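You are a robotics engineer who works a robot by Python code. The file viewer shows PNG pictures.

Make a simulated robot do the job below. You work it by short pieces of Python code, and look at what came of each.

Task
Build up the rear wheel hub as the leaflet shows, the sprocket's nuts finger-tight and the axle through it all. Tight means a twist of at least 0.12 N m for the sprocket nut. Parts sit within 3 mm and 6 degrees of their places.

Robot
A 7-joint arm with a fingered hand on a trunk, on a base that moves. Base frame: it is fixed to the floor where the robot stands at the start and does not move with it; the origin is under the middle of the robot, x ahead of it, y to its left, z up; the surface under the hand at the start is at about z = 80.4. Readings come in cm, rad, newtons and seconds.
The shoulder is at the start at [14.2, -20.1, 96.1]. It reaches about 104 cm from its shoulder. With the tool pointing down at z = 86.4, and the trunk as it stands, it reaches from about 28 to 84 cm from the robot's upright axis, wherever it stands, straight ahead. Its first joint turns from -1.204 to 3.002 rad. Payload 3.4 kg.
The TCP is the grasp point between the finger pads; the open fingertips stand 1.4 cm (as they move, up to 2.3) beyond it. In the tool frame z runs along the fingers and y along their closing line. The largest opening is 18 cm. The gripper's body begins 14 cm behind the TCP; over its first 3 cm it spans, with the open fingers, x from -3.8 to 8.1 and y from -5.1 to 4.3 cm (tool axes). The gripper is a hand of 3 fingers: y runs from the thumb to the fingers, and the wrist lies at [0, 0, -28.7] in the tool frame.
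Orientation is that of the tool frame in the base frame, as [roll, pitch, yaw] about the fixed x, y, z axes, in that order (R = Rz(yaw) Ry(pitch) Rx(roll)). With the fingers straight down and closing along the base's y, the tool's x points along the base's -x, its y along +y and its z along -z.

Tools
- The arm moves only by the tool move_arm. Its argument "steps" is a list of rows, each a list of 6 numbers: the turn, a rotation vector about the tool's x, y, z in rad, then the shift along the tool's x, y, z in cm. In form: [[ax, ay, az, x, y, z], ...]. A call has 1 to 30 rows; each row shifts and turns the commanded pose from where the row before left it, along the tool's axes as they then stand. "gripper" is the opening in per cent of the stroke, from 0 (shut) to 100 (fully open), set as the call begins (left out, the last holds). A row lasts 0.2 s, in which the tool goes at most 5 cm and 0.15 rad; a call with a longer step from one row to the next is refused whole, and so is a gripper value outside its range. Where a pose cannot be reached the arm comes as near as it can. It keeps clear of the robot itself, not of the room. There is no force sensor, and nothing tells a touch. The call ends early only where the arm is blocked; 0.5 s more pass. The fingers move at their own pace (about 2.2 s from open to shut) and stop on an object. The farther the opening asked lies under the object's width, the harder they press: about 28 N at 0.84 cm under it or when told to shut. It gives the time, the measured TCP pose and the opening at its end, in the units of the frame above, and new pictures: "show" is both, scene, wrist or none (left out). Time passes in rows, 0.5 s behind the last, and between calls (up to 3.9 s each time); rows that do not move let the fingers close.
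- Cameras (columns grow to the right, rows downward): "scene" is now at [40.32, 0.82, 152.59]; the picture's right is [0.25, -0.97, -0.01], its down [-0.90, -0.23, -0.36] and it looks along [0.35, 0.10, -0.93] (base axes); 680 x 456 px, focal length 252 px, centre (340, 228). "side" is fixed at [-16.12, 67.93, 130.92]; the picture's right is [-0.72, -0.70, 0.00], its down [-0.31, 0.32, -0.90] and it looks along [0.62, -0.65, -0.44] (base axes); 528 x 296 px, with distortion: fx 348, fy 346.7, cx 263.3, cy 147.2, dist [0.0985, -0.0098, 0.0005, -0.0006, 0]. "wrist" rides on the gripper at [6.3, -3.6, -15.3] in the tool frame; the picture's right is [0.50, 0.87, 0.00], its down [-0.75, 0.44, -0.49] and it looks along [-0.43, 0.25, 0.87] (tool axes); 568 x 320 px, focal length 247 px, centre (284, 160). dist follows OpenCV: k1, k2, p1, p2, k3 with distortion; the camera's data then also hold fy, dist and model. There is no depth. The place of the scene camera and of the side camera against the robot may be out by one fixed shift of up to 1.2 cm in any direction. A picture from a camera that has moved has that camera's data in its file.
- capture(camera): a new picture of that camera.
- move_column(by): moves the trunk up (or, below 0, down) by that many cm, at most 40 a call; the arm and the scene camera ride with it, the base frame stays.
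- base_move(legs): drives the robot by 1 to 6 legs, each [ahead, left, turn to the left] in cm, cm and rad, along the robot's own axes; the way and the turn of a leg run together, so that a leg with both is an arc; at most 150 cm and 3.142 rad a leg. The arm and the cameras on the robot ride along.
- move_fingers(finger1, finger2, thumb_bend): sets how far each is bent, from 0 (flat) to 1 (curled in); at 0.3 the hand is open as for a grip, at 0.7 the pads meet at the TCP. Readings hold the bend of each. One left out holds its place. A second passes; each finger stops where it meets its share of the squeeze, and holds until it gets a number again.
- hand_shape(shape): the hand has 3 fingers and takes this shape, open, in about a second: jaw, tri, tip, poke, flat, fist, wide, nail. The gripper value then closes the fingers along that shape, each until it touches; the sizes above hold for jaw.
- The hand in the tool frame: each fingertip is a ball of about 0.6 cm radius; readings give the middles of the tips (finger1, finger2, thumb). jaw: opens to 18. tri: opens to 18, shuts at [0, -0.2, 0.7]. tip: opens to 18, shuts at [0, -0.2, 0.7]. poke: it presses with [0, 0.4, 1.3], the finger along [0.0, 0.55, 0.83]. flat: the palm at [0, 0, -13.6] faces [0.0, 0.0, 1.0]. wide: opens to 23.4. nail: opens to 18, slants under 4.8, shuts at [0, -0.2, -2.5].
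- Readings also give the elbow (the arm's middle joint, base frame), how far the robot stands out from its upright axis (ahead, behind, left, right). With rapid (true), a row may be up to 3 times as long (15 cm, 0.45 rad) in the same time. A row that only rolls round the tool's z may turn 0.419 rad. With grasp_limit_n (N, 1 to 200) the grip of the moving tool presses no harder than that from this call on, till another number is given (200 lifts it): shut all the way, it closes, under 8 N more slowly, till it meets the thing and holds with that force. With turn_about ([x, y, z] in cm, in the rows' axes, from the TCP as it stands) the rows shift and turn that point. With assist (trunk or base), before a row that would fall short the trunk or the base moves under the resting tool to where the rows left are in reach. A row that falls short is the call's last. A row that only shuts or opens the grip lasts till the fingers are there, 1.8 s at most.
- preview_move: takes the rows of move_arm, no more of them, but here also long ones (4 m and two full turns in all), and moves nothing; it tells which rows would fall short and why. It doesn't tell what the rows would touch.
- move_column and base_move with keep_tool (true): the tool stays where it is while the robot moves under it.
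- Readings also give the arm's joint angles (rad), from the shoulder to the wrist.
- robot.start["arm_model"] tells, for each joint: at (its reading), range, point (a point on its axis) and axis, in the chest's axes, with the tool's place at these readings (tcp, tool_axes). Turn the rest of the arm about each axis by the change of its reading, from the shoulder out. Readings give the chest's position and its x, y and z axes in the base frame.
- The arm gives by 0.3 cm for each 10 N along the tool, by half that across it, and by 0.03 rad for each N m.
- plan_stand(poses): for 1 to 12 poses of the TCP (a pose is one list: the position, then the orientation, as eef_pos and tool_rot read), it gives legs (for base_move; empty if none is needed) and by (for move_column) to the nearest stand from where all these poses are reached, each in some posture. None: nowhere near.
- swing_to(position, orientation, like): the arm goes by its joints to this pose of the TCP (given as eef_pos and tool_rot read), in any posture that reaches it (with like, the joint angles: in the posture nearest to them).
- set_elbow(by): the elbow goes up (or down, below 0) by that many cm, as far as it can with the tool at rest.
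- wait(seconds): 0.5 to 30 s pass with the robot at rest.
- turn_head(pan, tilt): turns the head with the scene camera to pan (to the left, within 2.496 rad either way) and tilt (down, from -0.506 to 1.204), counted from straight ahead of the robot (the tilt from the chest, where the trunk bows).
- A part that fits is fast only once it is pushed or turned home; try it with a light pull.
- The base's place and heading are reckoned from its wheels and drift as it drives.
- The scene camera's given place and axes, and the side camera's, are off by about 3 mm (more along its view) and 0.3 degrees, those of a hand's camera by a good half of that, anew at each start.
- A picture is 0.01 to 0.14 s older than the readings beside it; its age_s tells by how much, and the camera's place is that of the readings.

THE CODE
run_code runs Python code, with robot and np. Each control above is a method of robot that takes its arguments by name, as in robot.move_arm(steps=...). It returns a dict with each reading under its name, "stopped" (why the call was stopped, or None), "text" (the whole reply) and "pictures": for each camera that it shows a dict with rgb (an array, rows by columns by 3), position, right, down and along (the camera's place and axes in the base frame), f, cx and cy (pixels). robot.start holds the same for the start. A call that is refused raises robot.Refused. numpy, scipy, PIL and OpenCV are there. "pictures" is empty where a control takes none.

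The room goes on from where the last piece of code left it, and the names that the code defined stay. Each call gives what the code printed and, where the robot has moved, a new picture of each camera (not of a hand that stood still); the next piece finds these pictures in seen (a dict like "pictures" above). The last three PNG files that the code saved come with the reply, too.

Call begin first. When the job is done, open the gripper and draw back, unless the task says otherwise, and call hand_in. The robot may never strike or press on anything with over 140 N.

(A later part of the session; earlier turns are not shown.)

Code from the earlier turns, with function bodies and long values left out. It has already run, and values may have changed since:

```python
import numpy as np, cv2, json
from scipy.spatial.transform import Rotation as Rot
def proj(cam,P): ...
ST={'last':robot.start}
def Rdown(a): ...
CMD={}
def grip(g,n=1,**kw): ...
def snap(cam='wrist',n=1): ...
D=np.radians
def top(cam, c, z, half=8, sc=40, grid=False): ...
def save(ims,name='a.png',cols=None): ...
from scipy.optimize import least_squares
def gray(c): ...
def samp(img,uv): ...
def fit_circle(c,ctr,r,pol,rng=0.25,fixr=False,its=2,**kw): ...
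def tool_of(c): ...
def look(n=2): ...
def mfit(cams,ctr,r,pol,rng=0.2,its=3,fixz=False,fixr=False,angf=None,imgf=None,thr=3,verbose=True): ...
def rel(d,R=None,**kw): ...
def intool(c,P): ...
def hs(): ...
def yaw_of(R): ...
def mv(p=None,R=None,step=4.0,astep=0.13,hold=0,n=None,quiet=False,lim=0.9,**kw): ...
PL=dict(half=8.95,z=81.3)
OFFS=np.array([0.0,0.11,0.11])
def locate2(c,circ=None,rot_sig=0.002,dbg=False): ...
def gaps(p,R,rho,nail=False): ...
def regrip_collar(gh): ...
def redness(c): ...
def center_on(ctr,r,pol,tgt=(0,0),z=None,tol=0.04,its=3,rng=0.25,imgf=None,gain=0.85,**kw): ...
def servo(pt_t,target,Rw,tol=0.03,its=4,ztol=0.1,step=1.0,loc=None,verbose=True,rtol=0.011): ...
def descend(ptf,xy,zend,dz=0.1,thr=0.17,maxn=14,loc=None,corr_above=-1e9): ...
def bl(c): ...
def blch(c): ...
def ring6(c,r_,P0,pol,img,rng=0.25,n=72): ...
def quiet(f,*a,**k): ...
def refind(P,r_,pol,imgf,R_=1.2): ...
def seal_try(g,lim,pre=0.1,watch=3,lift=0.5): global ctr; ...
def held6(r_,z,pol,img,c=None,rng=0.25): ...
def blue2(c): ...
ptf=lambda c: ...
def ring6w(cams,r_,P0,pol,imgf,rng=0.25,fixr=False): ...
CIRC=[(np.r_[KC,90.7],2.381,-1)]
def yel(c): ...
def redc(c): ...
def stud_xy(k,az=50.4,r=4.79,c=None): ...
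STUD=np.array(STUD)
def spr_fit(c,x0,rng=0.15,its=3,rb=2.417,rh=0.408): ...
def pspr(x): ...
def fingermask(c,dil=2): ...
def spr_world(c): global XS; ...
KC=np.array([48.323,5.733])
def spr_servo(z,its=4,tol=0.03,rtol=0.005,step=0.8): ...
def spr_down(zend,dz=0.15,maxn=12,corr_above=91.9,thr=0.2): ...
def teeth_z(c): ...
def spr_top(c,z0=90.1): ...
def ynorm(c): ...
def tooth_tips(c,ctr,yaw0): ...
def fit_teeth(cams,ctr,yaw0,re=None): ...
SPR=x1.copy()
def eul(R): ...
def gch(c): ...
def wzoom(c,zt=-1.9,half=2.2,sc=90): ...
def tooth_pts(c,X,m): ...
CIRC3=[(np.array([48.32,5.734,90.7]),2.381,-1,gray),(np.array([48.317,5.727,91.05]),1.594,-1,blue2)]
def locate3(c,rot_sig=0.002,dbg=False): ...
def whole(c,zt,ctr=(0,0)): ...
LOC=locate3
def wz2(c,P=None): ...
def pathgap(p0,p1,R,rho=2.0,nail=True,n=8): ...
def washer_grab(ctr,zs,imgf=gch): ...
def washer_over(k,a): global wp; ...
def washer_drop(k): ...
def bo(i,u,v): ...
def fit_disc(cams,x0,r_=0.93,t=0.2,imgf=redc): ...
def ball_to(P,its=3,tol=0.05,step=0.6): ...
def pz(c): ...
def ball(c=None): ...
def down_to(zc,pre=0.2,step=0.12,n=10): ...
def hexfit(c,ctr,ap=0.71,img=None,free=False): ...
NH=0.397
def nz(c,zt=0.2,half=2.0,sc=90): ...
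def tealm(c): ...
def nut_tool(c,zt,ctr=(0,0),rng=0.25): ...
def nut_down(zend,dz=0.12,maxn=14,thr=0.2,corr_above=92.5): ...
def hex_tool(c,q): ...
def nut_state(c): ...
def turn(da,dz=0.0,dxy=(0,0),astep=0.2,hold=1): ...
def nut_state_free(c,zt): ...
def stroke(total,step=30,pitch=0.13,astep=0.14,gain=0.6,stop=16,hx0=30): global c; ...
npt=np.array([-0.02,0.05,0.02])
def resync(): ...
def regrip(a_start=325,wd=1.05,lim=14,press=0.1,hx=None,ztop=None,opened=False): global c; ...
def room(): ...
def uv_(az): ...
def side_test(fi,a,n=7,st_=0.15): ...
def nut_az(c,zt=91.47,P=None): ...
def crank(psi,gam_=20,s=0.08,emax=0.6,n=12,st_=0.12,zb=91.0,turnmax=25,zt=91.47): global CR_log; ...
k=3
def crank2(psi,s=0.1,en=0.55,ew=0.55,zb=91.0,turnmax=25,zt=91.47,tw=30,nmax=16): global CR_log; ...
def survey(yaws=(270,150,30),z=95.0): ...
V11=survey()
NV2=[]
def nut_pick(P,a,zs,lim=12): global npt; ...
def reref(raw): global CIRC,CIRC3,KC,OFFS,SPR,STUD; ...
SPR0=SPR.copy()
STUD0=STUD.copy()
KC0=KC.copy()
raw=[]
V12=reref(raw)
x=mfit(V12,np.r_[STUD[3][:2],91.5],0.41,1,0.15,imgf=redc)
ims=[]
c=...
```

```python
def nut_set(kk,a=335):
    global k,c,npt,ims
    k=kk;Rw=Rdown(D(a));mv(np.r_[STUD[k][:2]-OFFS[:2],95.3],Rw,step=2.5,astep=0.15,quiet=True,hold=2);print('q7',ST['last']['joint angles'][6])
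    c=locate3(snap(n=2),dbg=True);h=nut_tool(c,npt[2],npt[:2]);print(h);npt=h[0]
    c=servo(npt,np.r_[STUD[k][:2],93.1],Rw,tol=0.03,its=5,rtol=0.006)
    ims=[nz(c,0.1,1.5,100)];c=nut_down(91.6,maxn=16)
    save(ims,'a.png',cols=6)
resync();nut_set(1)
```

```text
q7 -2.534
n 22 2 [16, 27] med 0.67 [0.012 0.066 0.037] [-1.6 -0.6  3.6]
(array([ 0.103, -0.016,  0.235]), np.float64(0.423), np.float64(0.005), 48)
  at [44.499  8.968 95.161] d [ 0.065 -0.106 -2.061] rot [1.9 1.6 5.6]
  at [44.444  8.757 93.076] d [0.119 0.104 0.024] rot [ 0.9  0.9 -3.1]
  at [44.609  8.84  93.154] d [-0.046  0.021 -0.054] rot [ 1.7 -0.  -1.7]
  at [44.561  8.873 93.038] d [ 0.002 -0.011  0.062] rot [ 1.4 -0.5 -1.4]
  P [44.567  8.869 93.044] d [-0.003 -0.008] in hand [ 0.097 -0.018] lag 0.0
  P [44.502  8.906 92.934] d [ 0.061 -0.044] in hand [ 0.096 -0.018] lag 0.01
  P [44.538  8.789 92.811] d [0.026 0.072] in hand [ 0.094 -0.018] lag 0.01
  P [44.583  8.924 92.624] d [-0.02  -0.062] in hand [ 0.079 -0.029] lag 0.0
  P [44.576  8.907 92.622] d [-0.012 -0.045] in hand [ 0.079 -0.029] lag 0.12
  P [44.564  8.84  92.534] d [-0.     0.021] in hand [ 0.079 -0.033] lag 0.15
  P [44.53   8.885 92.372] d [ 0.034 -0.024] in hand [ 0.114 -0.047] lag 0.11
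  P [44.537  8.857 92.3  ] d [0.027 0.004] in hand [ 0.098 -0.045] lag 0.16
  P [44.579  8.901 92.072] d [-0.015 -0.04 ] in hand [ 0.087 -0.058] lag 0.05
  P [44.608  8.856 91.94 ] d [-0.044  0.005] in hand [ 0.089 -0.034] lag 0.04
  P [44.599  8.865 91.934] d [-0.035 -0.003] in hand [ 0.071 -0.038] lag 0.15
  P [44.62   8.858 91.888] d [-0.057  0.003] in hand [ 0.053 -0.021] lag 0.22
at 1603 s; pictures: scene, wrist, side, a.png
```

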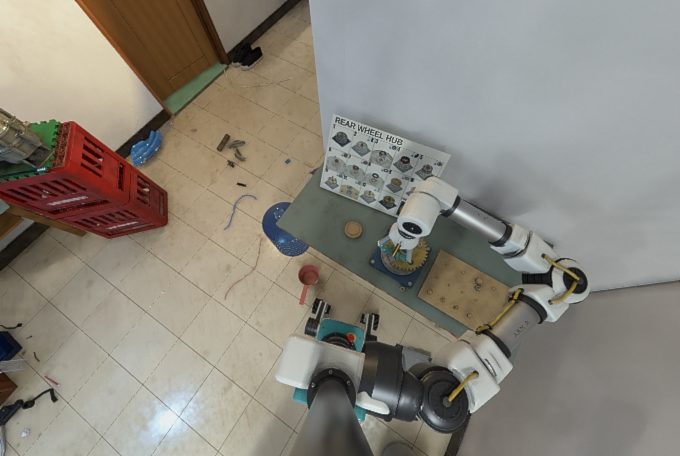

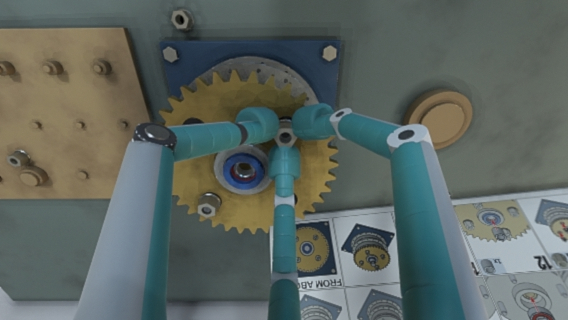

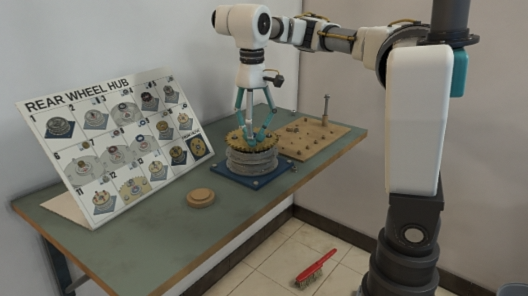

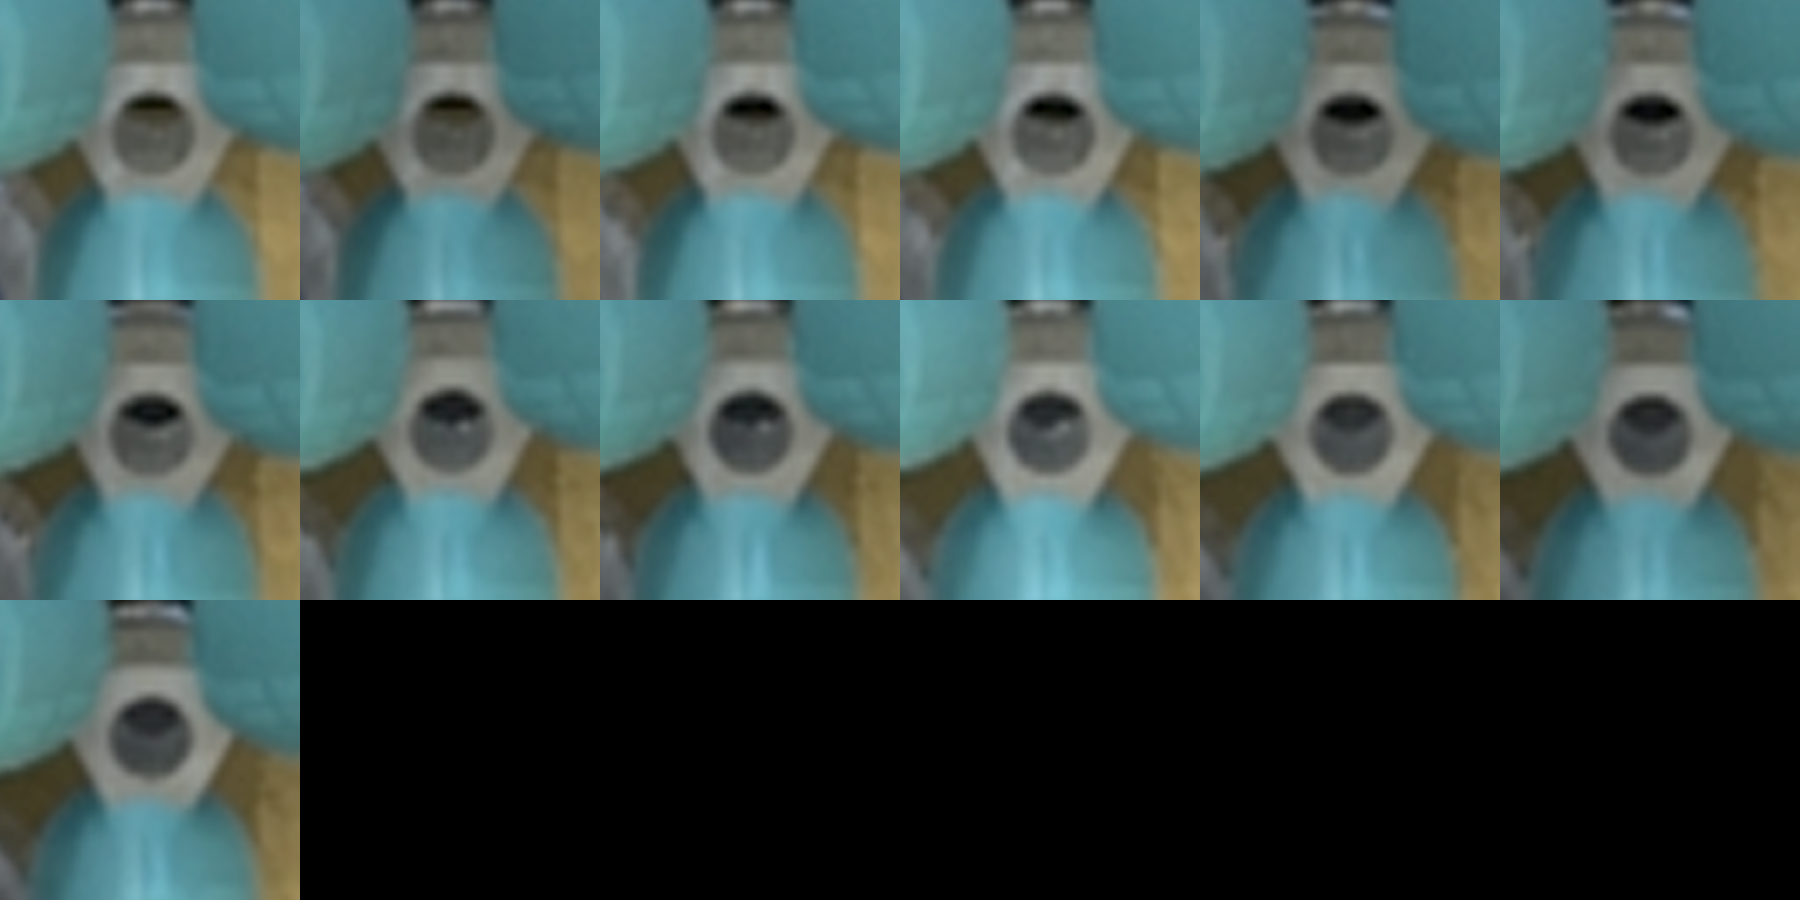

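```python
c=LOC(snap(n=2));p,R,q,zt,hx=nut_state(c);print(q,zt,hx,p)
npt=intool(c,np.r_[STUD[k][:2],zt]);print(npt)
TOT={}
def run_strokes(n,first=False,zt=None,step=45,a_start=330,stop=16):
    global ims,npt
    for j in range(n):
        if not(first and j==0):
            npt=np.array([-0.02,0.05,0.05]);zt=regrip(a_start=a_start,ztop=zt,wd=1.0,lim=14,press=0.08)
        tot=min(315,15*int(room()/15));a0=np.degrees(yaw_of(CMD['R']))%360
        L=stroke(tot,step=step,pitch=0.15,astep=0.2,stop=stop);da=(a0-L[-1][0])%360-(L[-1][2]-30)
        TOT[k]=TOT.get(k,0)+da;zt=92.08-0.15*TOT[k]/360;print('== total',round(TOT[k]),'expected top',round(zt,2))
        if L[-1][2]-30>stop:break
    return zt
ims=[];zt=run_strokes(2,first=True)
save(ims,'a.png',cols=8)
```

```text
[ 0.053 -0.021  0.235] 92.02275250234129 31.0 [44.679  8.857 92.129]
[ 0.107 -0.045  0.106]
a  290.3 give  0.05 rd -0.13 nut  290.3 hex 30 top 92.05 ray 92.00 lag 0.28 d [ 0.01 -0.01] w 1.27 rho [1.06 1.19 1.05]
a  244.9 give -0.40 rd -0.51 nut  247.9 hex 33 top 91.99 ray 91.94 lag 0.24 d [-0.02 -0.  ] w 1.27 rho [1.1  1.2  1.04]
a  200.3 give  0.07 rd -0.09 nut  201.3 hex 31 top 91.98 ray 91.99 lag 0.25 d [-0.01  0.03] w 1.27 rho [1.09 1.2  1.05]
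a  155.4 give  0.11 rd -0.18 nut  159.4 hex 34 top 92.12 ray 91.99 lag 0.41 d [ 0.   -0.02] w 1.27 rho [1.02 1.23 1.02]
a  110.4 give  0.17 rd -0.04 nut  109.4 hex 29 top 92.11 ray 92.01 lag 0.41 d [0.03 0.01] w 1.32 rho [1.05 1.13 1.09]
a   65.0 give -0.24 rd -0.48 nut   68.0 hex 33 top 92.04 ray 91.99 lag 0.36 d [ 0.03 -0.03] w 1.32 rho [1.05 1.12 1.09]
a   50.3 give  0.06 rd -0.15 nut   53.3 hex 33 top 92.03 ray 91.99 lag 0.36 d [-0.03 -0.05] w 1.31 rho [1.02 1.14 1.01]
== total 282 expected top 91.96
free: top 91.987 nut az 23.0 -> a 293.0
   at [44.493  8.863 92.004] top 91.947 hex 29.4 q7 -1.803
a  247.8 give -0.17 rd -0.22 nut  250.8 hex 33 top 91.89 ray 91.89 lag 0.17 d [0.04 0.  ] w 1.46 rho [1.09 1.17 1.02]
a  202.6 give -0.43 rd -0.60 nut  205.6 hex 33 top 91.91 ray 91.88 lag 0.21 d [-0.    0.01] w 1.4 rho [1.1  1.13 1.1 ]
a  157.9 give -0.09 rd -0.23 nut  159.9 hex 32 top 92.01 ray 91.89 lag 0.33 d [-0.05 -0.04] w 1.4 rho [1.05 1.1  1.09]
a  112.8 give -0.19 rd -0.27 nut  115.8 hex 33 top 91.99 ray 91.92 lag 0.33 d [-0.03  0.  ] w 1.4 rho [1.04 1.12 1.09]
a   67.7 give -0.27 rd -0.36 nut   68.7 hex 31 top 91.96 ray 91.89 lag 0.31 d [0.02 0.03] w 1.39 rho [1.07 1.11 1.06]
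a   52.7 give -0.29 rd -0.37 nut   53.7 hex 31 top 91.93 ray 91.90 lag 0.29 d [0.01 0.01] w 1.39 rho [1.07 1.11 1.06]
== total 521 expected top 91.86
at 1629 s; pictures: scene, wrist, side, a.png
```

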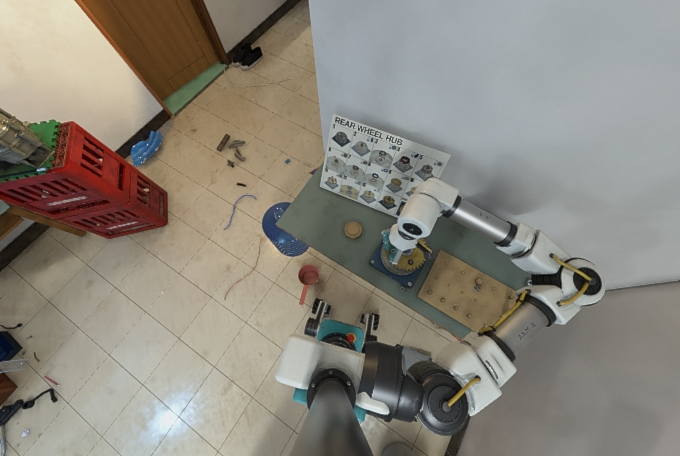

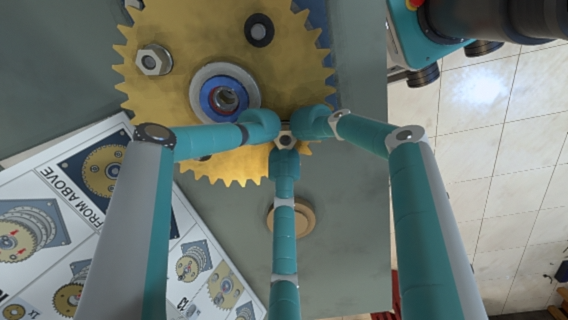

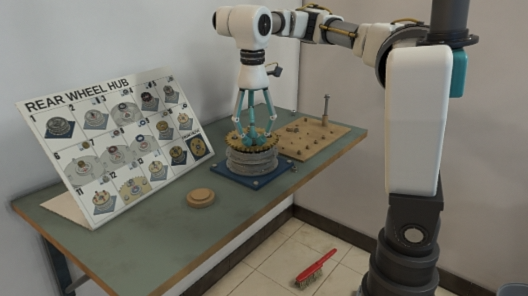

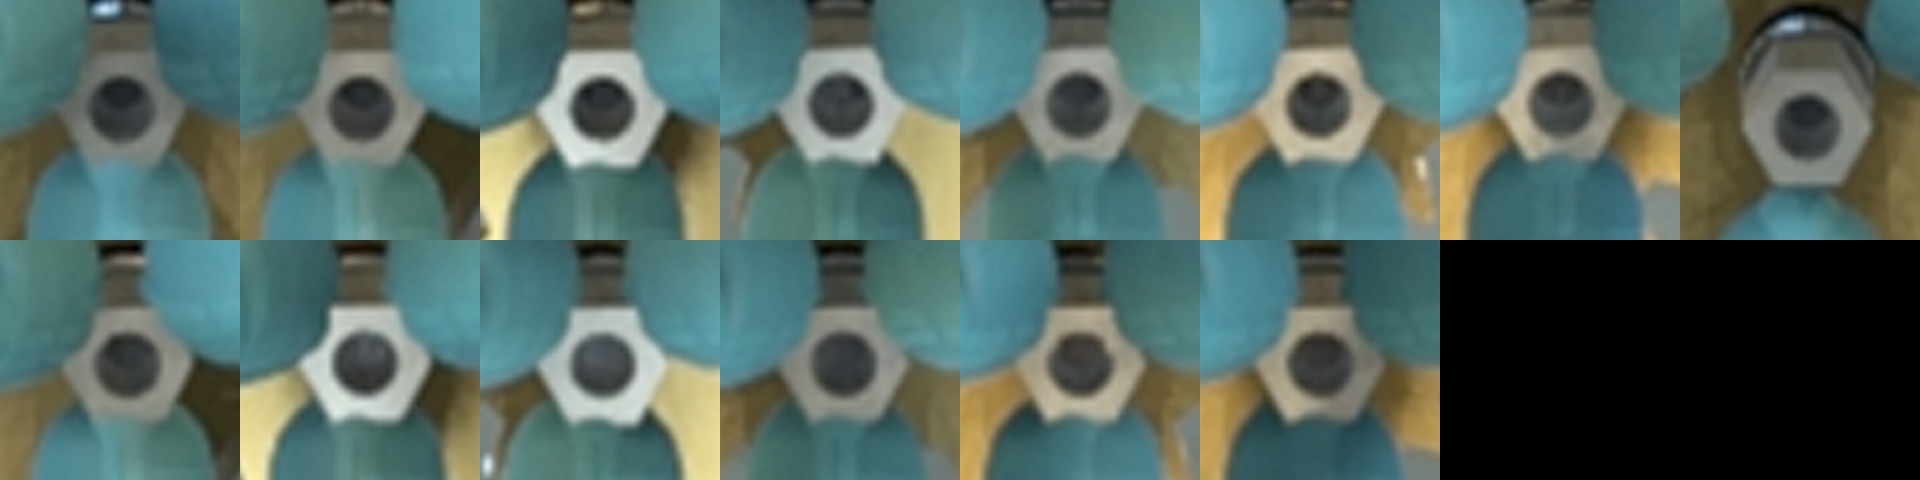

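```python
ims=[];zt=run_strokes(3,zt=zt,step=40)
save(ims,'a.png',cols=8)
```

```text
free: top 91.894 nut az 24.0 -> a 294.0
   at [44.593  8.892 91.857] top 91.871 hex 30.1 q7 -1.829
a  253.7 give -0.35 rd -0.37 nut  256.7 hex 33 top 91.79 ray 91.78 lag 0.17 d [0.01 0.01] w 1.31 rho [1.04 1.07 1.01]
a  213.6 give -0.36 rd -0.37 nut  213.6 hex 30 top 91.83 ray 91.74 lag 0.24 d [-0.   -0.03] w 1.31 rho [1.04 1.01 1.  ]
a  174.0 give -0.03 rd -0.19 nut  177.0 hex 33 top 91.86 ray 91.79 lag 0.28 d [-0.04  0.05] w 1.33 rho [1.12 0.95 0.91]
a  133.9 give -0.08 rd -0.24 nut  131.9 hex 28 top 91.90 ray 91.83 lag 0.34 d [-0.    0.07] w 1.34 rho [1.02 0.94 1.  ]
a   93.6 give -0.37 rd -0.46 nut   93.6 hex 30 top 91.89 ray 91.82 lag 0.34 d [0.05 0.01] w 1.33 rho [1.   0.98 1.  ]
a   53.8 give -0.24 rd -0.40 nut   55.8 hex 32 top 91.85 ray 91.82 lag 0.32 d [ 0.04 -0.06] w 1.22 rho [1.   1.01 1.06]
== total 759 expected top 91.76
free: top 91.785 nut az 25.0 -> a 295.0
   at [44.571  8.865 91.737] top 91.76 hex 29.4 q7 -1.843
a  254.9 give -0.09 rd -0.17 nut  259.9 hex 35 top 91.76 ray 91.69 lag 0.25 d [-0.02  0.04] w 1.02 rho [1.07 0.84 1.12]
a  214.7 give -0.34 rd -0.28 nut  225.7 hex 41 top 91.80 ray 91.62 lag 0.30 d [ 0.07 -0.01] w 1.15 rho [0.88 1.15 1.04]
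a  175.1 give  0.13 rd -0.16 nut  180.1 hex 35 top 91.80 ray 91.66 lag 0.32 d [0.02 0.02] w 1.19 rho [0.95 1.11 1.07]
a  134.7 give -0.35 rd -0.49 nut  142.7 hex 38 top 91.86 ray 91.72 lag 0.40 d [-0.03  0.  ] w 1.2 rho [1.01 1.02 1.08]
a   95.0 give -0.01 rd -0.08 nut  105.0 hex 40 top 91.85 ray 91.74 lag 0.40 d [-0.03 -0.03] w 1.33 rho [1.02 1.04 1.11]
a   54.9 give -0.12 rd -0.36 nut   62.9 hex 38 top 91.81 ray 91.70 lag 0.38 d [-0.   -0.03] w 1.18 rho [1.04 0.89 1.13]
== total 992 expected top 91.67
free: top 91.702 nut az 33.0 -> a 303.0
   at [44.573  8.843 91.708] top 91.636 hex 30.1 q7 -1.986
a  262.8 give -0.17 rd -0.38 nut  271.8 hex 39 top 91.60 ray 91.63 lag 0.02 d [-0.02  0.04] w 1.26 rho [1.05 0.92 1.13]
a  222.6 give -0.40 rd -0.37 nut  223.6 hex 31 top 91.67 ray 91.54 lag 0.11 d [ 0.01 -0.01] w 1.22 rho [0.95 0.99 1.11]
a  182.8 give -0.16 rd -0.31 nut  181.8 hex 29 top 91.66 ray 91.62 lag 0.11 d [0.01 0.05] w 1.3 rho [0.99 0.9  1.12]
a  142.8 give -0.17 rd -0.24 nut  141.8 hex 29 top 91.76 ray 91.64 lag 0.22 d [0.04 0.08] w 1.2 rho [1.04 0.96 1.04]
a  103.0 give  0.00 rd -0.18 nut  106.0 hex 33 top 91.73 ray 91.62 lag 0.21 d [0.02 0.02] w 1.27 rho [1.   1.02 1.12]
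a   62.9 give -0.09 rd -0.28 nut   66.9 hex 34 top 91.70 ray 91.59 lag 0.20 d [ 0.01 -0.06] w 1.21 rho [0.97 0.98 1.11]
a   47.6 give -0.44 rd -0.58 nut   51.6 hex 34 top 91.66 ray 91.63 lag 0.17 d [-0.03 -0.05] w 1.25 rho [1.   0.94 1.13]
== total 1243 expected top 91.56
at 1689 s; pictures: scene, wrist, side, a.png
```

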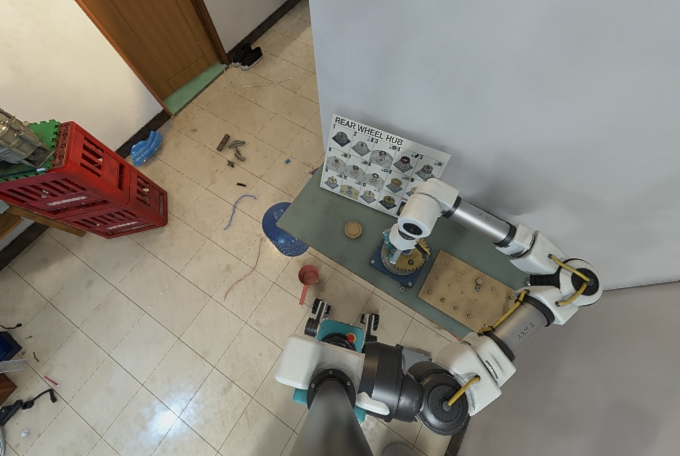

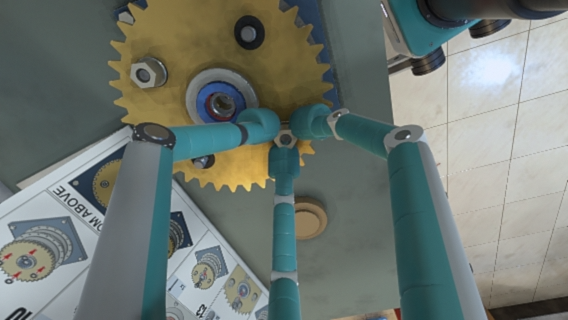

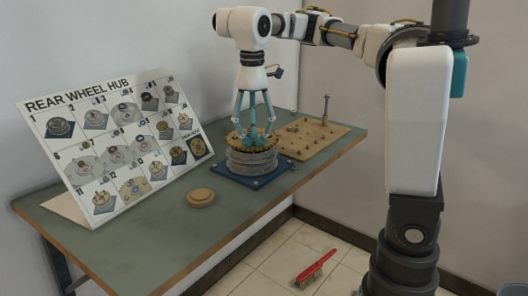

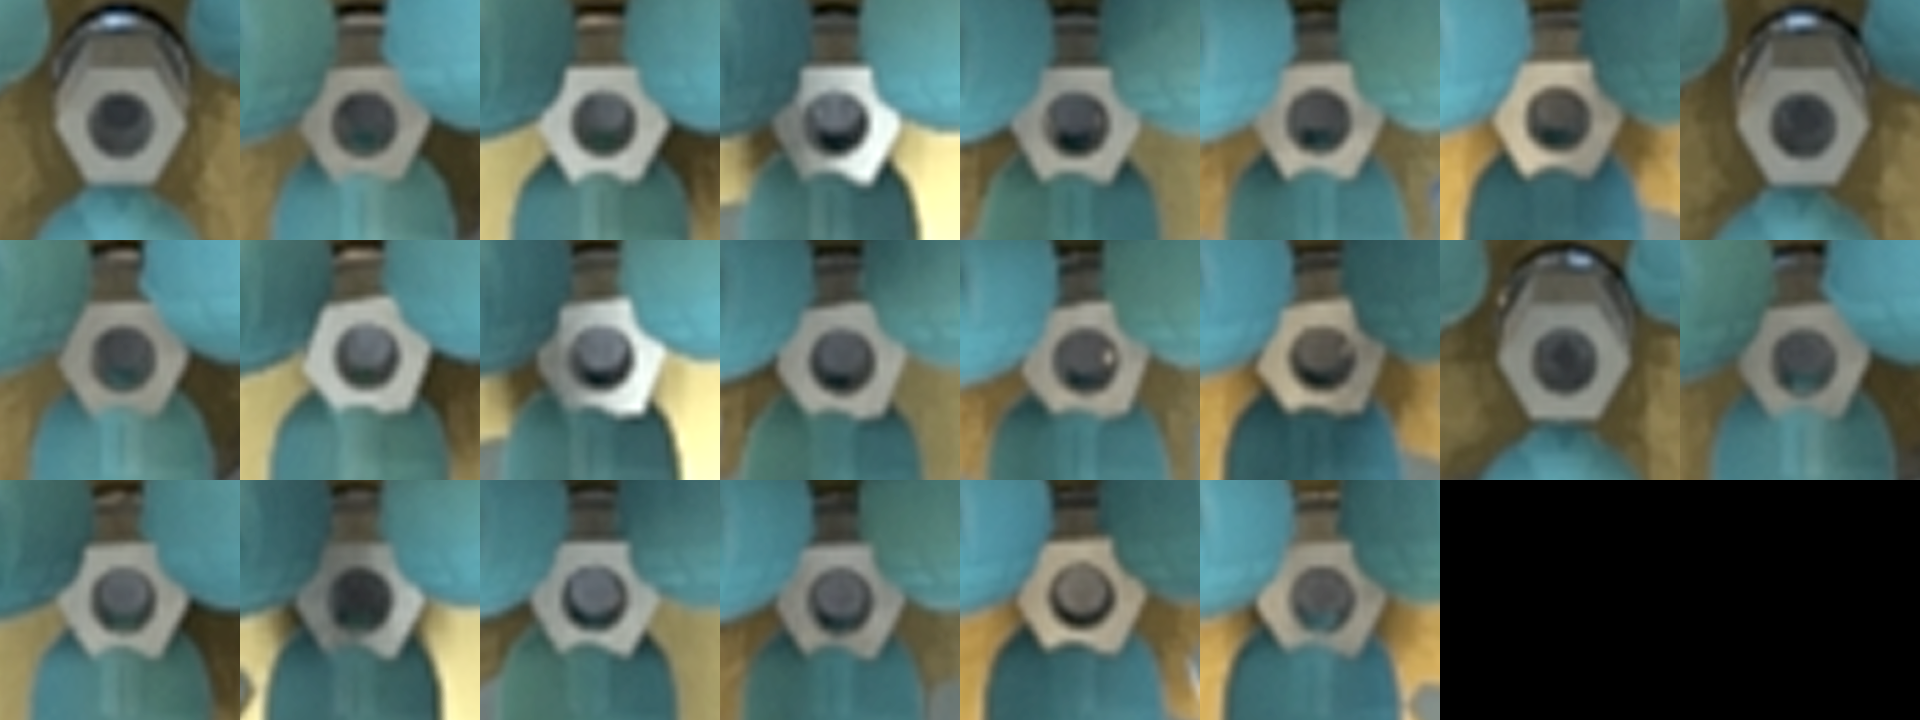

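```python
ims=[];zt=run_strokes(1,zt=zt,step=12,stop=17)
save(ims,'a.png',cols=8)
```

```text
free: top 91.643 nut az 20.0 -> a 290.0
   at [44.545  8.852 91.597] top 91.575 hex 30.2 q7 -1.758
a  278.0 give  0.04 rd -0.25 nut  281.0 hex 33 top 91.57 ray 91.49 lag 0.07 d [0.01 0.  ] w 1.17 rho [1.1  1.1  1.08]
a  265.9 give -0.13 rd -0.40 nut  268.9 hex 33 top 91.49 ray 91.51 lag -0.00 d [-0.04 -0.  ] w 1.14 rho [1.1  1.01 1.07]
a  253.8 give -0.24 rd -0.49 nut  260.8 hex 37 top 91.52 ray 91.43 lag 0.03 d [0.01 0.01] w 1.21 rho [1.03 0.93 1.01]
a  242.1 give  0.07 rd -0.24 nut  247.1 hex 35 top 91.53 ray 91.41 lag 0.05 d [-0.02  0.  ] w 1.22 rho [1.06 0.93 0.97]
a  229.8 give -0.15 rd -0.38 nut  235.8 hex 36 top 91.54 ray 91.37 lag 0.06 d [-0.02 -0.02] w 1.22 rho [1.07 0.93 0.97]
a  217.9 give -0.12 rd -0.41 nut  219.9 hex 32 top 91.60 ray 91.34 lag 0.13 d [-0.02 -0.06] w 1.18 rho [0.99 0.95 1.04]
a  206.0 give -0.03 rd -0.39 nut  209.0 hex 33 top 91.60 ray 91.37 lag 0.14 d [-0.03 -0.03] w 1.19 rho [1.02 1.04 1.09]
a  194.1 give  0.13 rd -0.31 nut  195.1 hex 31 top 91.56 ray 91.47 lag 0.10 d [0.02 0.07] w 1.23 rho [0.99 1.07 1.07]
a  182.3 give  0.33 rd -0.17 nut  186.3 hex 34 top 91.58 ray 91.45 lag 0.12 d [-0.01  0.06] w 1.18 rho [1.04 1.05 1.04]
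a  170.0 give -0.01 rd -0.37 nut  176.0 hex 36 top 91.59 ray 91.44 lag 0.14 d [0.03 0.01] w 1.22 rho [1.   1.06 1.04]
a  158.0 give  0.02 rd -0.35 nut  165.0 hex 37 top 91.56 ray 91.42 lag 0.11 d [0.03 0.01] w 1.21 rho [1.01 1.06 1.04]
a  146.0 give -0.03 rd -0.38 nut  153.0 hex 37 top 91.66 ray 91.52 lag 0.22 d [ 0.04 -0.02] w 1.2 rho [1.02 1.07 1.02]
a  134.0 give  0.03 rd -0.29 nut  143.0 hex 39 top 91.68 ray 91.55 lag 0.24 d [ 0.01 -0.04] w 1.22 rho [1.04 1.01 1.05]
a  121.9 give -0.06 rd -0.44 nut  137.9 hex 46 top 91.69 ray 91.58 lag 0.26 d [ 0.   -0.05] w 1.22 rho [1.04 1.08 1.14]
a  110.3 give  0.26 rd -0.07 nut  126.3 hex 46 top 91.66 ray 91.56 lag 0.24 d [-0.01 -0.05] w 1.2 rho [0.99 1.08 1.11]
a   98.0 give -0.02 rd -0.51 nut  123.0 hex 55 top 91.70 ray 91.60 lag 0.28 d [-0.05 -0.09] w 1.12 rho [1.03 1.09 0.98]
== total 1410 expected top 91.49
at 1717 s; pictures: scene, wrist, side, a.png
```

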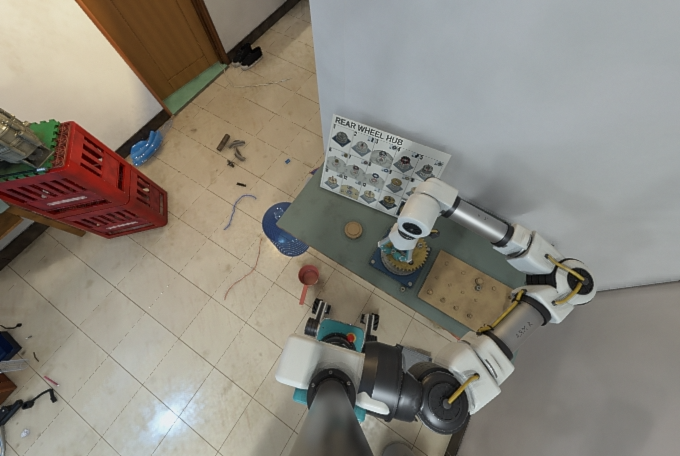

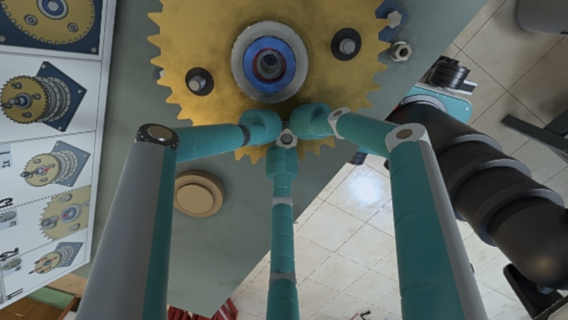

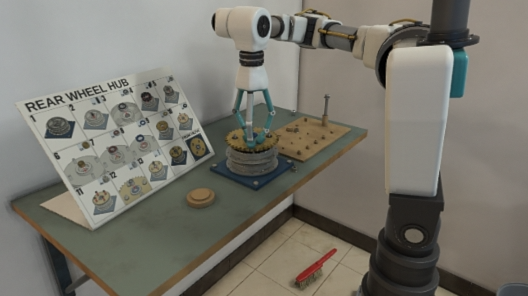

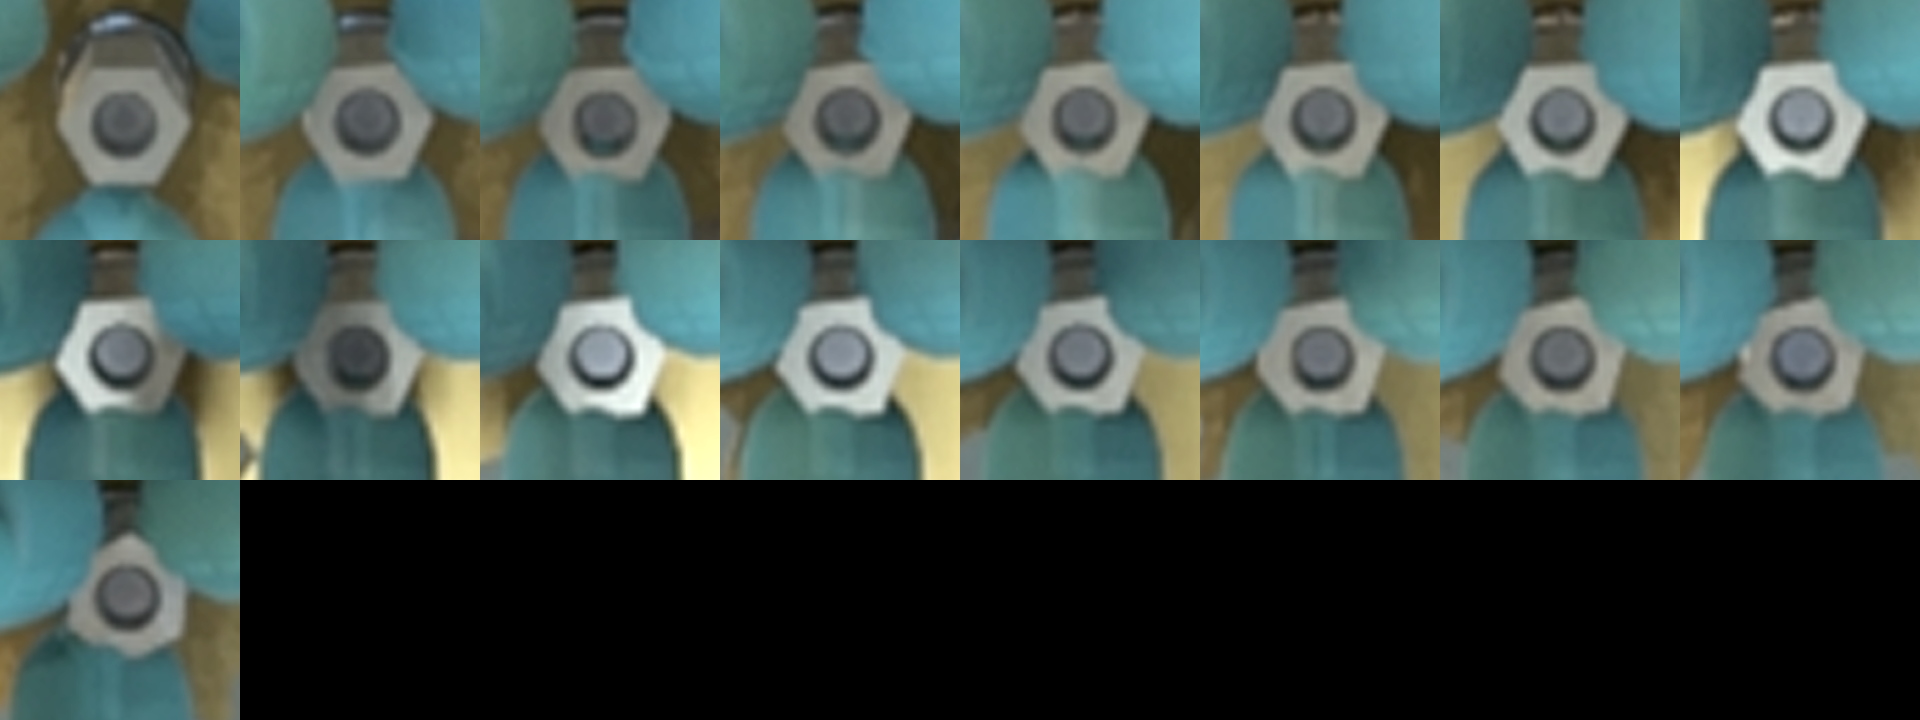

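```python
def hex_edges(c,P,th0,ap=0.705):
    img=gray(c);m=cv2.dilate(tealm(c).astype(np.uint8),np.ones((3,3),np.uint8))>0;x=np.array([D(th0),P[0],P[1]]);t=np.linspace(-0.13,0.13,27)
    for it in range(3):
        pts=[]
        for j in range(6):
            n=uv_(np.degrees(x[0])+60*j);w=np.array([-n[1],n[0],0]);S=np.linspace(-0.3,0.3,7)
            Q=np.array([x[1],x[2],P[2]])+n*(ap+t)[None,:,None]+w*S[:,None,None];uv=proj(c,Q);I=samp(img,uv);G=np.gradient(I,axis=1)
            ok=~m[np.clip(uv[...,1].astype(int),0,319),np.clip(uv[...,0].astype(int),0,567)].any(1)
            if ok.sum()<3:continue
            g=G[ok].mean(0);sg=np.sign(g[np.abs(g).argmax()])
            for i in np.where(ok)[0]:
                gi=G[i]*sg;jm=gi.argmax()
                if 0<jm<26 and gi[jm]>0.7:
                    wt=np.clip(gi-0.5*gi[jm],0,None);pts.append((j,(Q[i]*wt[:,None]).sum(0)/wt.sum(),min(gi[jm],3)))
        if len(pts)<8:return None
        J=np.array([p[0] for p in pts]);X=np.array([p[1][:2] for p in pts]);Wt=np.array([p[2] for p in pts])/2
        def f(y):
            a=y[0]+J*np.pi/3;r=(X[:,0]-y[1])*np.cos(a)+(X[:,1]-y[2])*np.sin(a)-ap
            return np.r_[(r-y[3+J])*Wt,y[3:]*0.7,(y[1:3]-P[:2])*0.5]
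        x=least_squares(f,np.r_[x,np.zeros(6)],loss='cauchy',f_scale=0.015).x[:3]
    return np.degrees(x[0])%60,len(pts)
def nut_az(c,zt=91.49,P=None):
    P=np.r_[STUD[k][:2],zt] if P is None else P
    f=fit_circle(c,P,0.41,1,0.15,its=2,img=redc(c),mask=tealm(c),n=48)
    if f is not None and np.linalg.norm(f[0][:2]-P[:2])<0.25:P=f[0]
    h=hexfit(c,P,0.70)[0];e=hex_edges(c,P,h)
    return (h if e is None else e[0]),P
def push(psi,s=0.33,emax=0.6,zb=91.0,turnmax=25,zt=91.49,nmax=14,tw=0,de=0.12):
    a=(psi+tw)%360;Rw=Rdown(D(a));t0=np.array([0,-2.6,0.67]);N=uv_(psi);W=uv_(psi-90);A=np.r_[STUD[k][:2],zb]
    B=A+N*1.5+W*s;resync();ims=[]
    for t in ([2.25,1.3,0.67],[-2.25,1.3,0.67]):
        q=B+Rw@(np.array(t)-t0);cb=np.linalg.norm(q[:2]-KC)-2.42;cs=np.linalg.norm(STUD[:,:2]-q[:2],axis=1).min();assert cb>1.3 and cs>2.3,(cb,cs)
    assert np.linalg.norm(B[:2]-KC)>3.25
    if CMD['p'][2]<93.3:rel([0,0,93.5-CMD['p'][2]],step=1)
    mv(B-Rw@t0+[0,0,2.0],Rw,astep=0.15,quiet=True,hold=1)
    c=servo(t0,B+[0,0,1.2],Rw,tol=0.06,its=2,verbose=False);c=servo(t0,B,Rw,tol=0.04,its=4,verbose=False)
    off=[];c=LOC(snap(n=2));p0,R=tool_of(c);off.append(CMD['p']-p0);h0,_=nut_az(c,zt);h=h0;print('start',(p0+R@t0-B).round(2),'nut',round(h0,1),'q7',ST['last']['joint angles'][6]);ims.append(top(c,A,zt,1.6,60))
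    N2,W2=N,W;best=0;psi=psi+((h0-psi+30)%60-30);fn=0;sb=s;fw=0;log=[]
    for i in range(nmax):
        d=-N*0.15 if i<2 else -N2*de+W2*np.clip(s-sb,-0.08,0.08)
        rel(d,hold=2);c=LOC(snap(n=2));p,R=tool_of(c)
        if i<2:off.append(CMD['p']-p)
        e=CMD['p']-p-np.mean(off,0);ty=ST['last']['fingertips'][2][1];b=p+R@np.array([0,-2.6+(ty+2.6)*0.7,0.67])-A
        hh,P=nut_az(c,zt);h=h+((hh-h+30)%60-30);ps=psi+h-h0;N2=uv_(ps);W2=uv_(ps-90)
        fn=-e@N2;fw=e@W2;sb=b@W2;tq=0.667*(fn*min(sb,0.4)+fw*0.65);best=max(best,tq);log.append((h-h0,tq))
        print(f'give n {fn:.2f} w {fw:.2f} z {e[2]:.2f} ball n {b@N2:.2f} s {sb:.2f} z {b[2]:.2f} nut {h-h0:.1f} twist {tq:.3f} thumb y {ty}')
        ims.append(top(c,A,zt,1.6,60))
        if fn>emax or h0-h>turnmax or sb>0.65 or b@N2<0.8:break
    rel(N2*(max(fn,0)+1.55-b@N2)-W2*fw,step=0.3,hold=1);c=LOC(snap(n=2));hh,P=nut_az(c,zt);print('after',round(hh,1),'turned',round((hh-h0+45)%60-45,1),'best',round(best,3));ims.append(top(c,A,zt,1.6,60));rel([0,0,2.0],step=1)
    save(ims,'a.png',cols=6);return hh
grip(2.3/18*100,2);rel([0,0,1.8],step=0.8);resync();grip(4/18*100,2,grasp_limit_n=40)
c=LOC(snap(n=3));print(nut_az(c))
```

```text
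(np.float64(35.720518038241465), array([44.559,  8.914, 91.49 ]))
at 1720 s; pictures: scene, wrist, side
```

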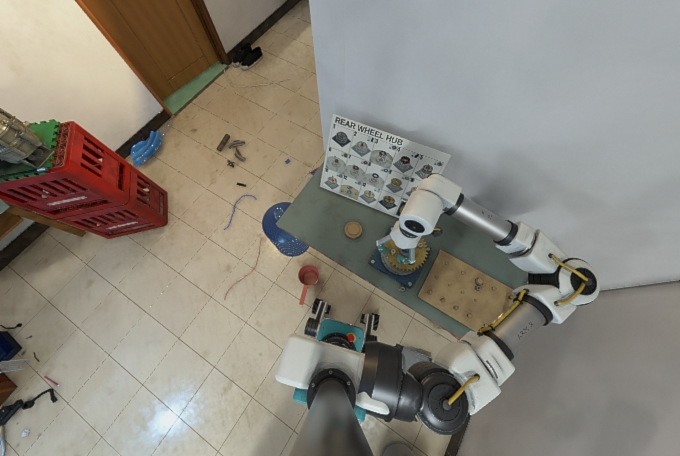

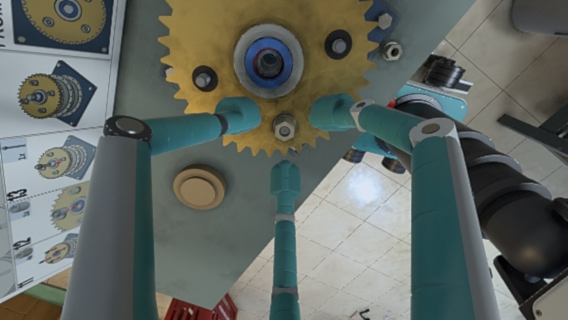

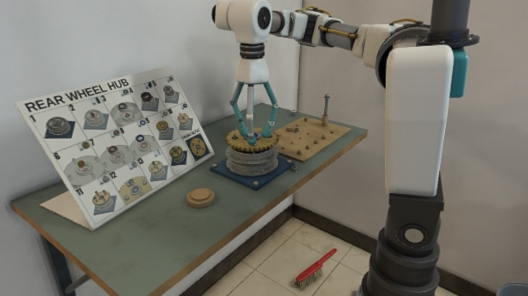

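```python
h=push(155.7,emax=0.55)
```

```text
start [-0.03 -0.03 -0.02] nut 34.9 q7 0.646
give n 0.00 w -0.01 z 0.01 ball n 1.37 s 0.32 z -0.03 nut 0.1 twist -0.004 thumb y -2.63
give n 0.02 w -0.02 z -0.01 ball n 1.25 s 0.33 z -0.01 nut -0.2 twist -0.004 thumb y -2.63
give n 0.06 w -0.01 z -0.01 ball n 1.18 s 0.33 z -0.01 nut 0.1 twist 0.010 thumb y -2.63
give n 0.15 w -0.01 z -0.03 ball n 1.16 s 0.33 z 0.02 nut -0.1 twist 0.028 thumb y -2.63
give n 0.25 w 0.03 z -0.03 ball n 1.15 s 0.34 z 0.01 nut -0.2 twist 0.068 thumb y -2.71
give n 0.30 w -0.00 z -0.05 ball n 1.08 s 0.32 z 0.03 nut 0.1 twist 0.064 thumb y -2.65
give n 0.40 w -0.02 z -0.00 ball n 1.07 s 0.39 z -0.01 nut -0.2 twist 0.095 thumb y -2.71
give n 0.50 w -0.10 z -0.03 ball n 1.06 s 0.41 z 0.02 nut -0.1 twist 0.091 thumb y -2.71
give n 0.60 w -0.09 z -0.04 ball n 1.05 s 0.29 z 0.03 nut -0.0 twist 0.077 thumb y -2.66
after 34.7 turned -0.2 best 0.095
at 1735 s; pictures: scene, wrist, side, a.png
```

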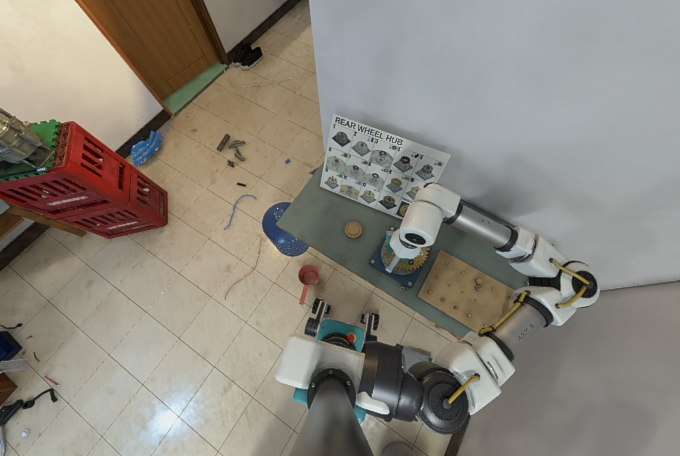

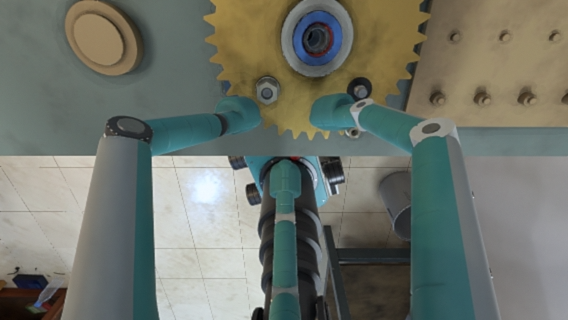

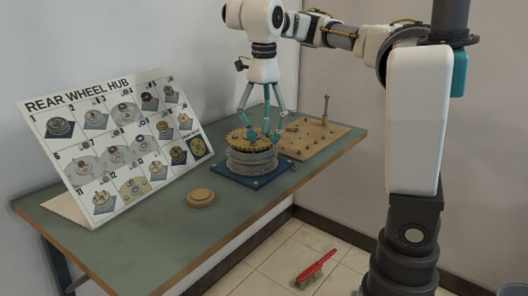

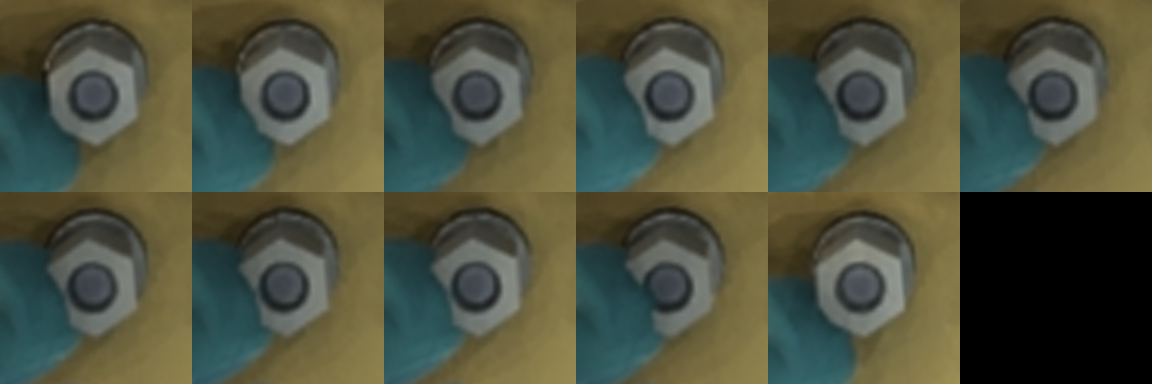

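```python
def shove(psi,gam_=20,s=0.22,amps=(0.55,0.7),zb=91.0,zt=91.49,turnmax=14,goal=0.24):
    a=(psi+gam_)%360;Rw=Rdown(D(a));t0=np.array([0,-2.6,0.67]);A=np.r_[STUD[k][:2],zb]
    def geo(psi):
        N=uv_(psi);W=uv_(psi-90);f=uv_(psi+180+gam_);return N,W,f,A+N*1.08+W*s-f*0.45
    N,W,f,B=geo(psi);resync();ims=[]
    for t in ([2.25,1.3,0.67],[-2.25,1.3,0.67]):
        q=B+Rw@(np.array(t)-t0);cb=np.linalg.norm(q[:2]-KC)-2.42;cs=np.linalg.norm(STUD[:,:2]-q[:2],axis=1).min();assert cb>1.3 and cs>2.3,(cb,cs)
    assert np.linalg.norm(B[:2]-KC)>3.25
    if CMD['p'][2]<93.3:rel([0,0,93.5-CMD['p'][2]],step=1)
    mv(B-Rw@t0+[0,0,2.0],Rw,astep=0.15,quiet=True,hold=1)
    c=servo(t0,B+[0,0,1.2],Rw,tol=0.06,its=2,verbose=False);h0,_=nut_az(c,zt);h=h0;psi=psi+((h0-psi+30)%60-30);best=0;print('nut',round(h0,1),'q7',ST['last']['joint angles'][6])
    for amp in amps:
        ps=psi+h-h0;N,W,f,B=geo(ps);c=servo(t0,B,Rdown(D(ps+gam_)),tol=0.04,its=4,verbose=False,rtol=0.03)
        p0,R=tool_of(c);o0=CMD['p']-p0;rel(f*0.2,hold=1);c=LOC(snap());o1=CMD['p']-tool_of(c)[0];off=(o0+o1)/2
        mv(CMD['p']+f*(0.25+amp),step=0.2,hold=0,quiet=True,lim=1.3);c=LOC(snap());p,R=tool_of(c);e=CMD['p']-p-off;ty=ST['last']['fingertips'][2][1]
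        mv(CMD['p']-f*(0.45+amp),step=0.4,hold=1,quiet=True)
        b=p+R@np.array([0,-2.6+(ty+2.6)*0.7,0.67])-A;hh,P=nut_az(c,zt);h1=h+((hh-h+30)%60-30);N=uv_(psi+h1-h0);W=uv_(psi+h1-h0-90)
        fn=-e@N;fw=e@W;sb=b@W;tq=0.667*(fn*min(sb,0.4)+fw*0.65);ims.append(top(c,A,zt,1.6,60))
        c=LOC(snap(n=2));hh,P=nut_az(c,zt);h=h+((hh-h+30)%60-30);ims.append(top(c,A,zt,1.6,60));best=max(best,tq)
        print(f'give n {fn:.2f} w {fw:.2f} z {e[2]:.2f} ball n {b@N:.2f} s {sb:.2f} z {b[2]:.2f} nut loaded {h1-h0:.1f} free {h-h0:.1f} twist {tq:.3f} thumb y {ty}')
        if h0-h>turnmax or tq>goal or sb>0.7:break
    rel([0,0,2.0],step=1);save(ims,'a.png',cols=min(6,len(ims)));return h%60,best
print(shove(154.7,amps=(0.5,0.6,0.7)))
```

```text
Traceback (most recent call last):
  File "code200", line 23, in <module>
    print(shove(154.7,amps=(0.5,0.6,0.7)))
          ~~~~~^^^^^^^^^^^^^^^^^^^^^^^^^^
  File "code200", line 7, in shove
    q=B+Rw@(np.array(t)-t0);cb=np.linalg.norm(q[:2]-KC)-2.42;cs=np.linalg.norm(STUD[:,:2]-q[:2],axis=1).min();assert cb>1.3 and cs>2.3,(cb,cs)
                                                                                                                     ^^^^^^^^^^^^^^^^^
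AssertionError: (np.float64(0.8026248900999109), np.float64(3.341666071719458))
at 1735 s; pictures: none, as the robot has not moved
```

```python
print(shove(94.7,amps=(0.5,0.6,0.7)))
```

```text
nut 34.2 q7 1.375
give n 0.39 w 0.10 z -0.05 ball n 1.07 s 0.30 z 0.03 nut loaded 0.4 free 0.4 twist 0.120 thumb y -2.64
give n 0.56 w 0.18 z -0.07 ball n 1.07 s 0.30 z 0.08 nut loaded -0.0 free -0.1 twist 0.188 thumb y -2.68
give n 0.53 w 0.16 z -0.04 ball n 1.03 s 0.38 z 0.07 nut loaded -2.3 free -2.3 twist 0.202 thumb y -2.74
(np.float64(31.838449975914482), np.float64(0.2015770140139253))
at 1754 s; pictures: scene, wrist, side, a.png
```

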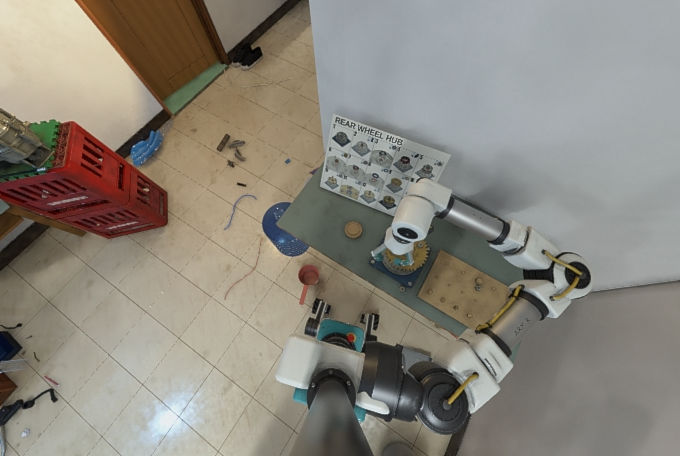

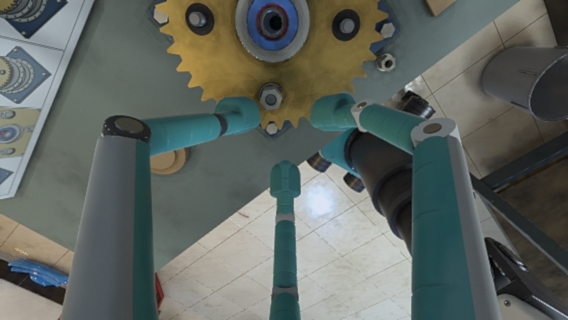

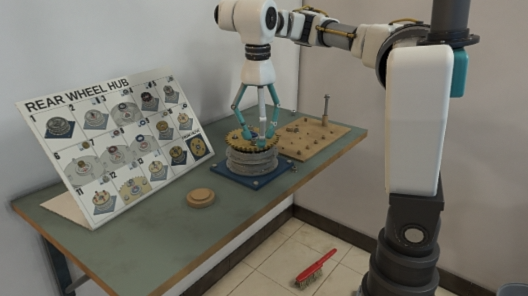

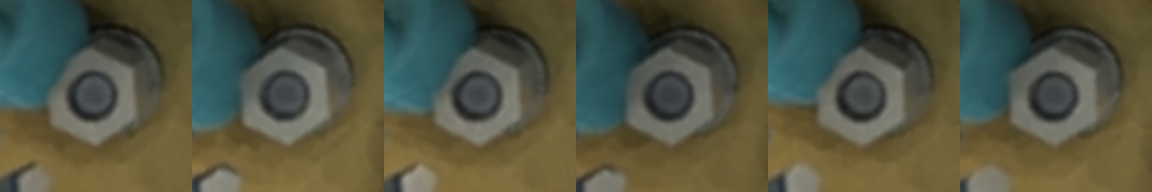

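```python
print(shove(91.8,gam_=24,amps=(0.78,0.85),goal=0.26))
```

```text
nut 31.1 q7 1.356
give n -0.01 w -0.07 z 0.02 ball n 0.44 s 0.73 z -0.00 nut loaded 1.3 free 0.7 twist -0.032 thumb y -2.8
(np.float64(31.876006544497447), 0)
at 1763 s; pictures: scene, wrist, side, a.png
```

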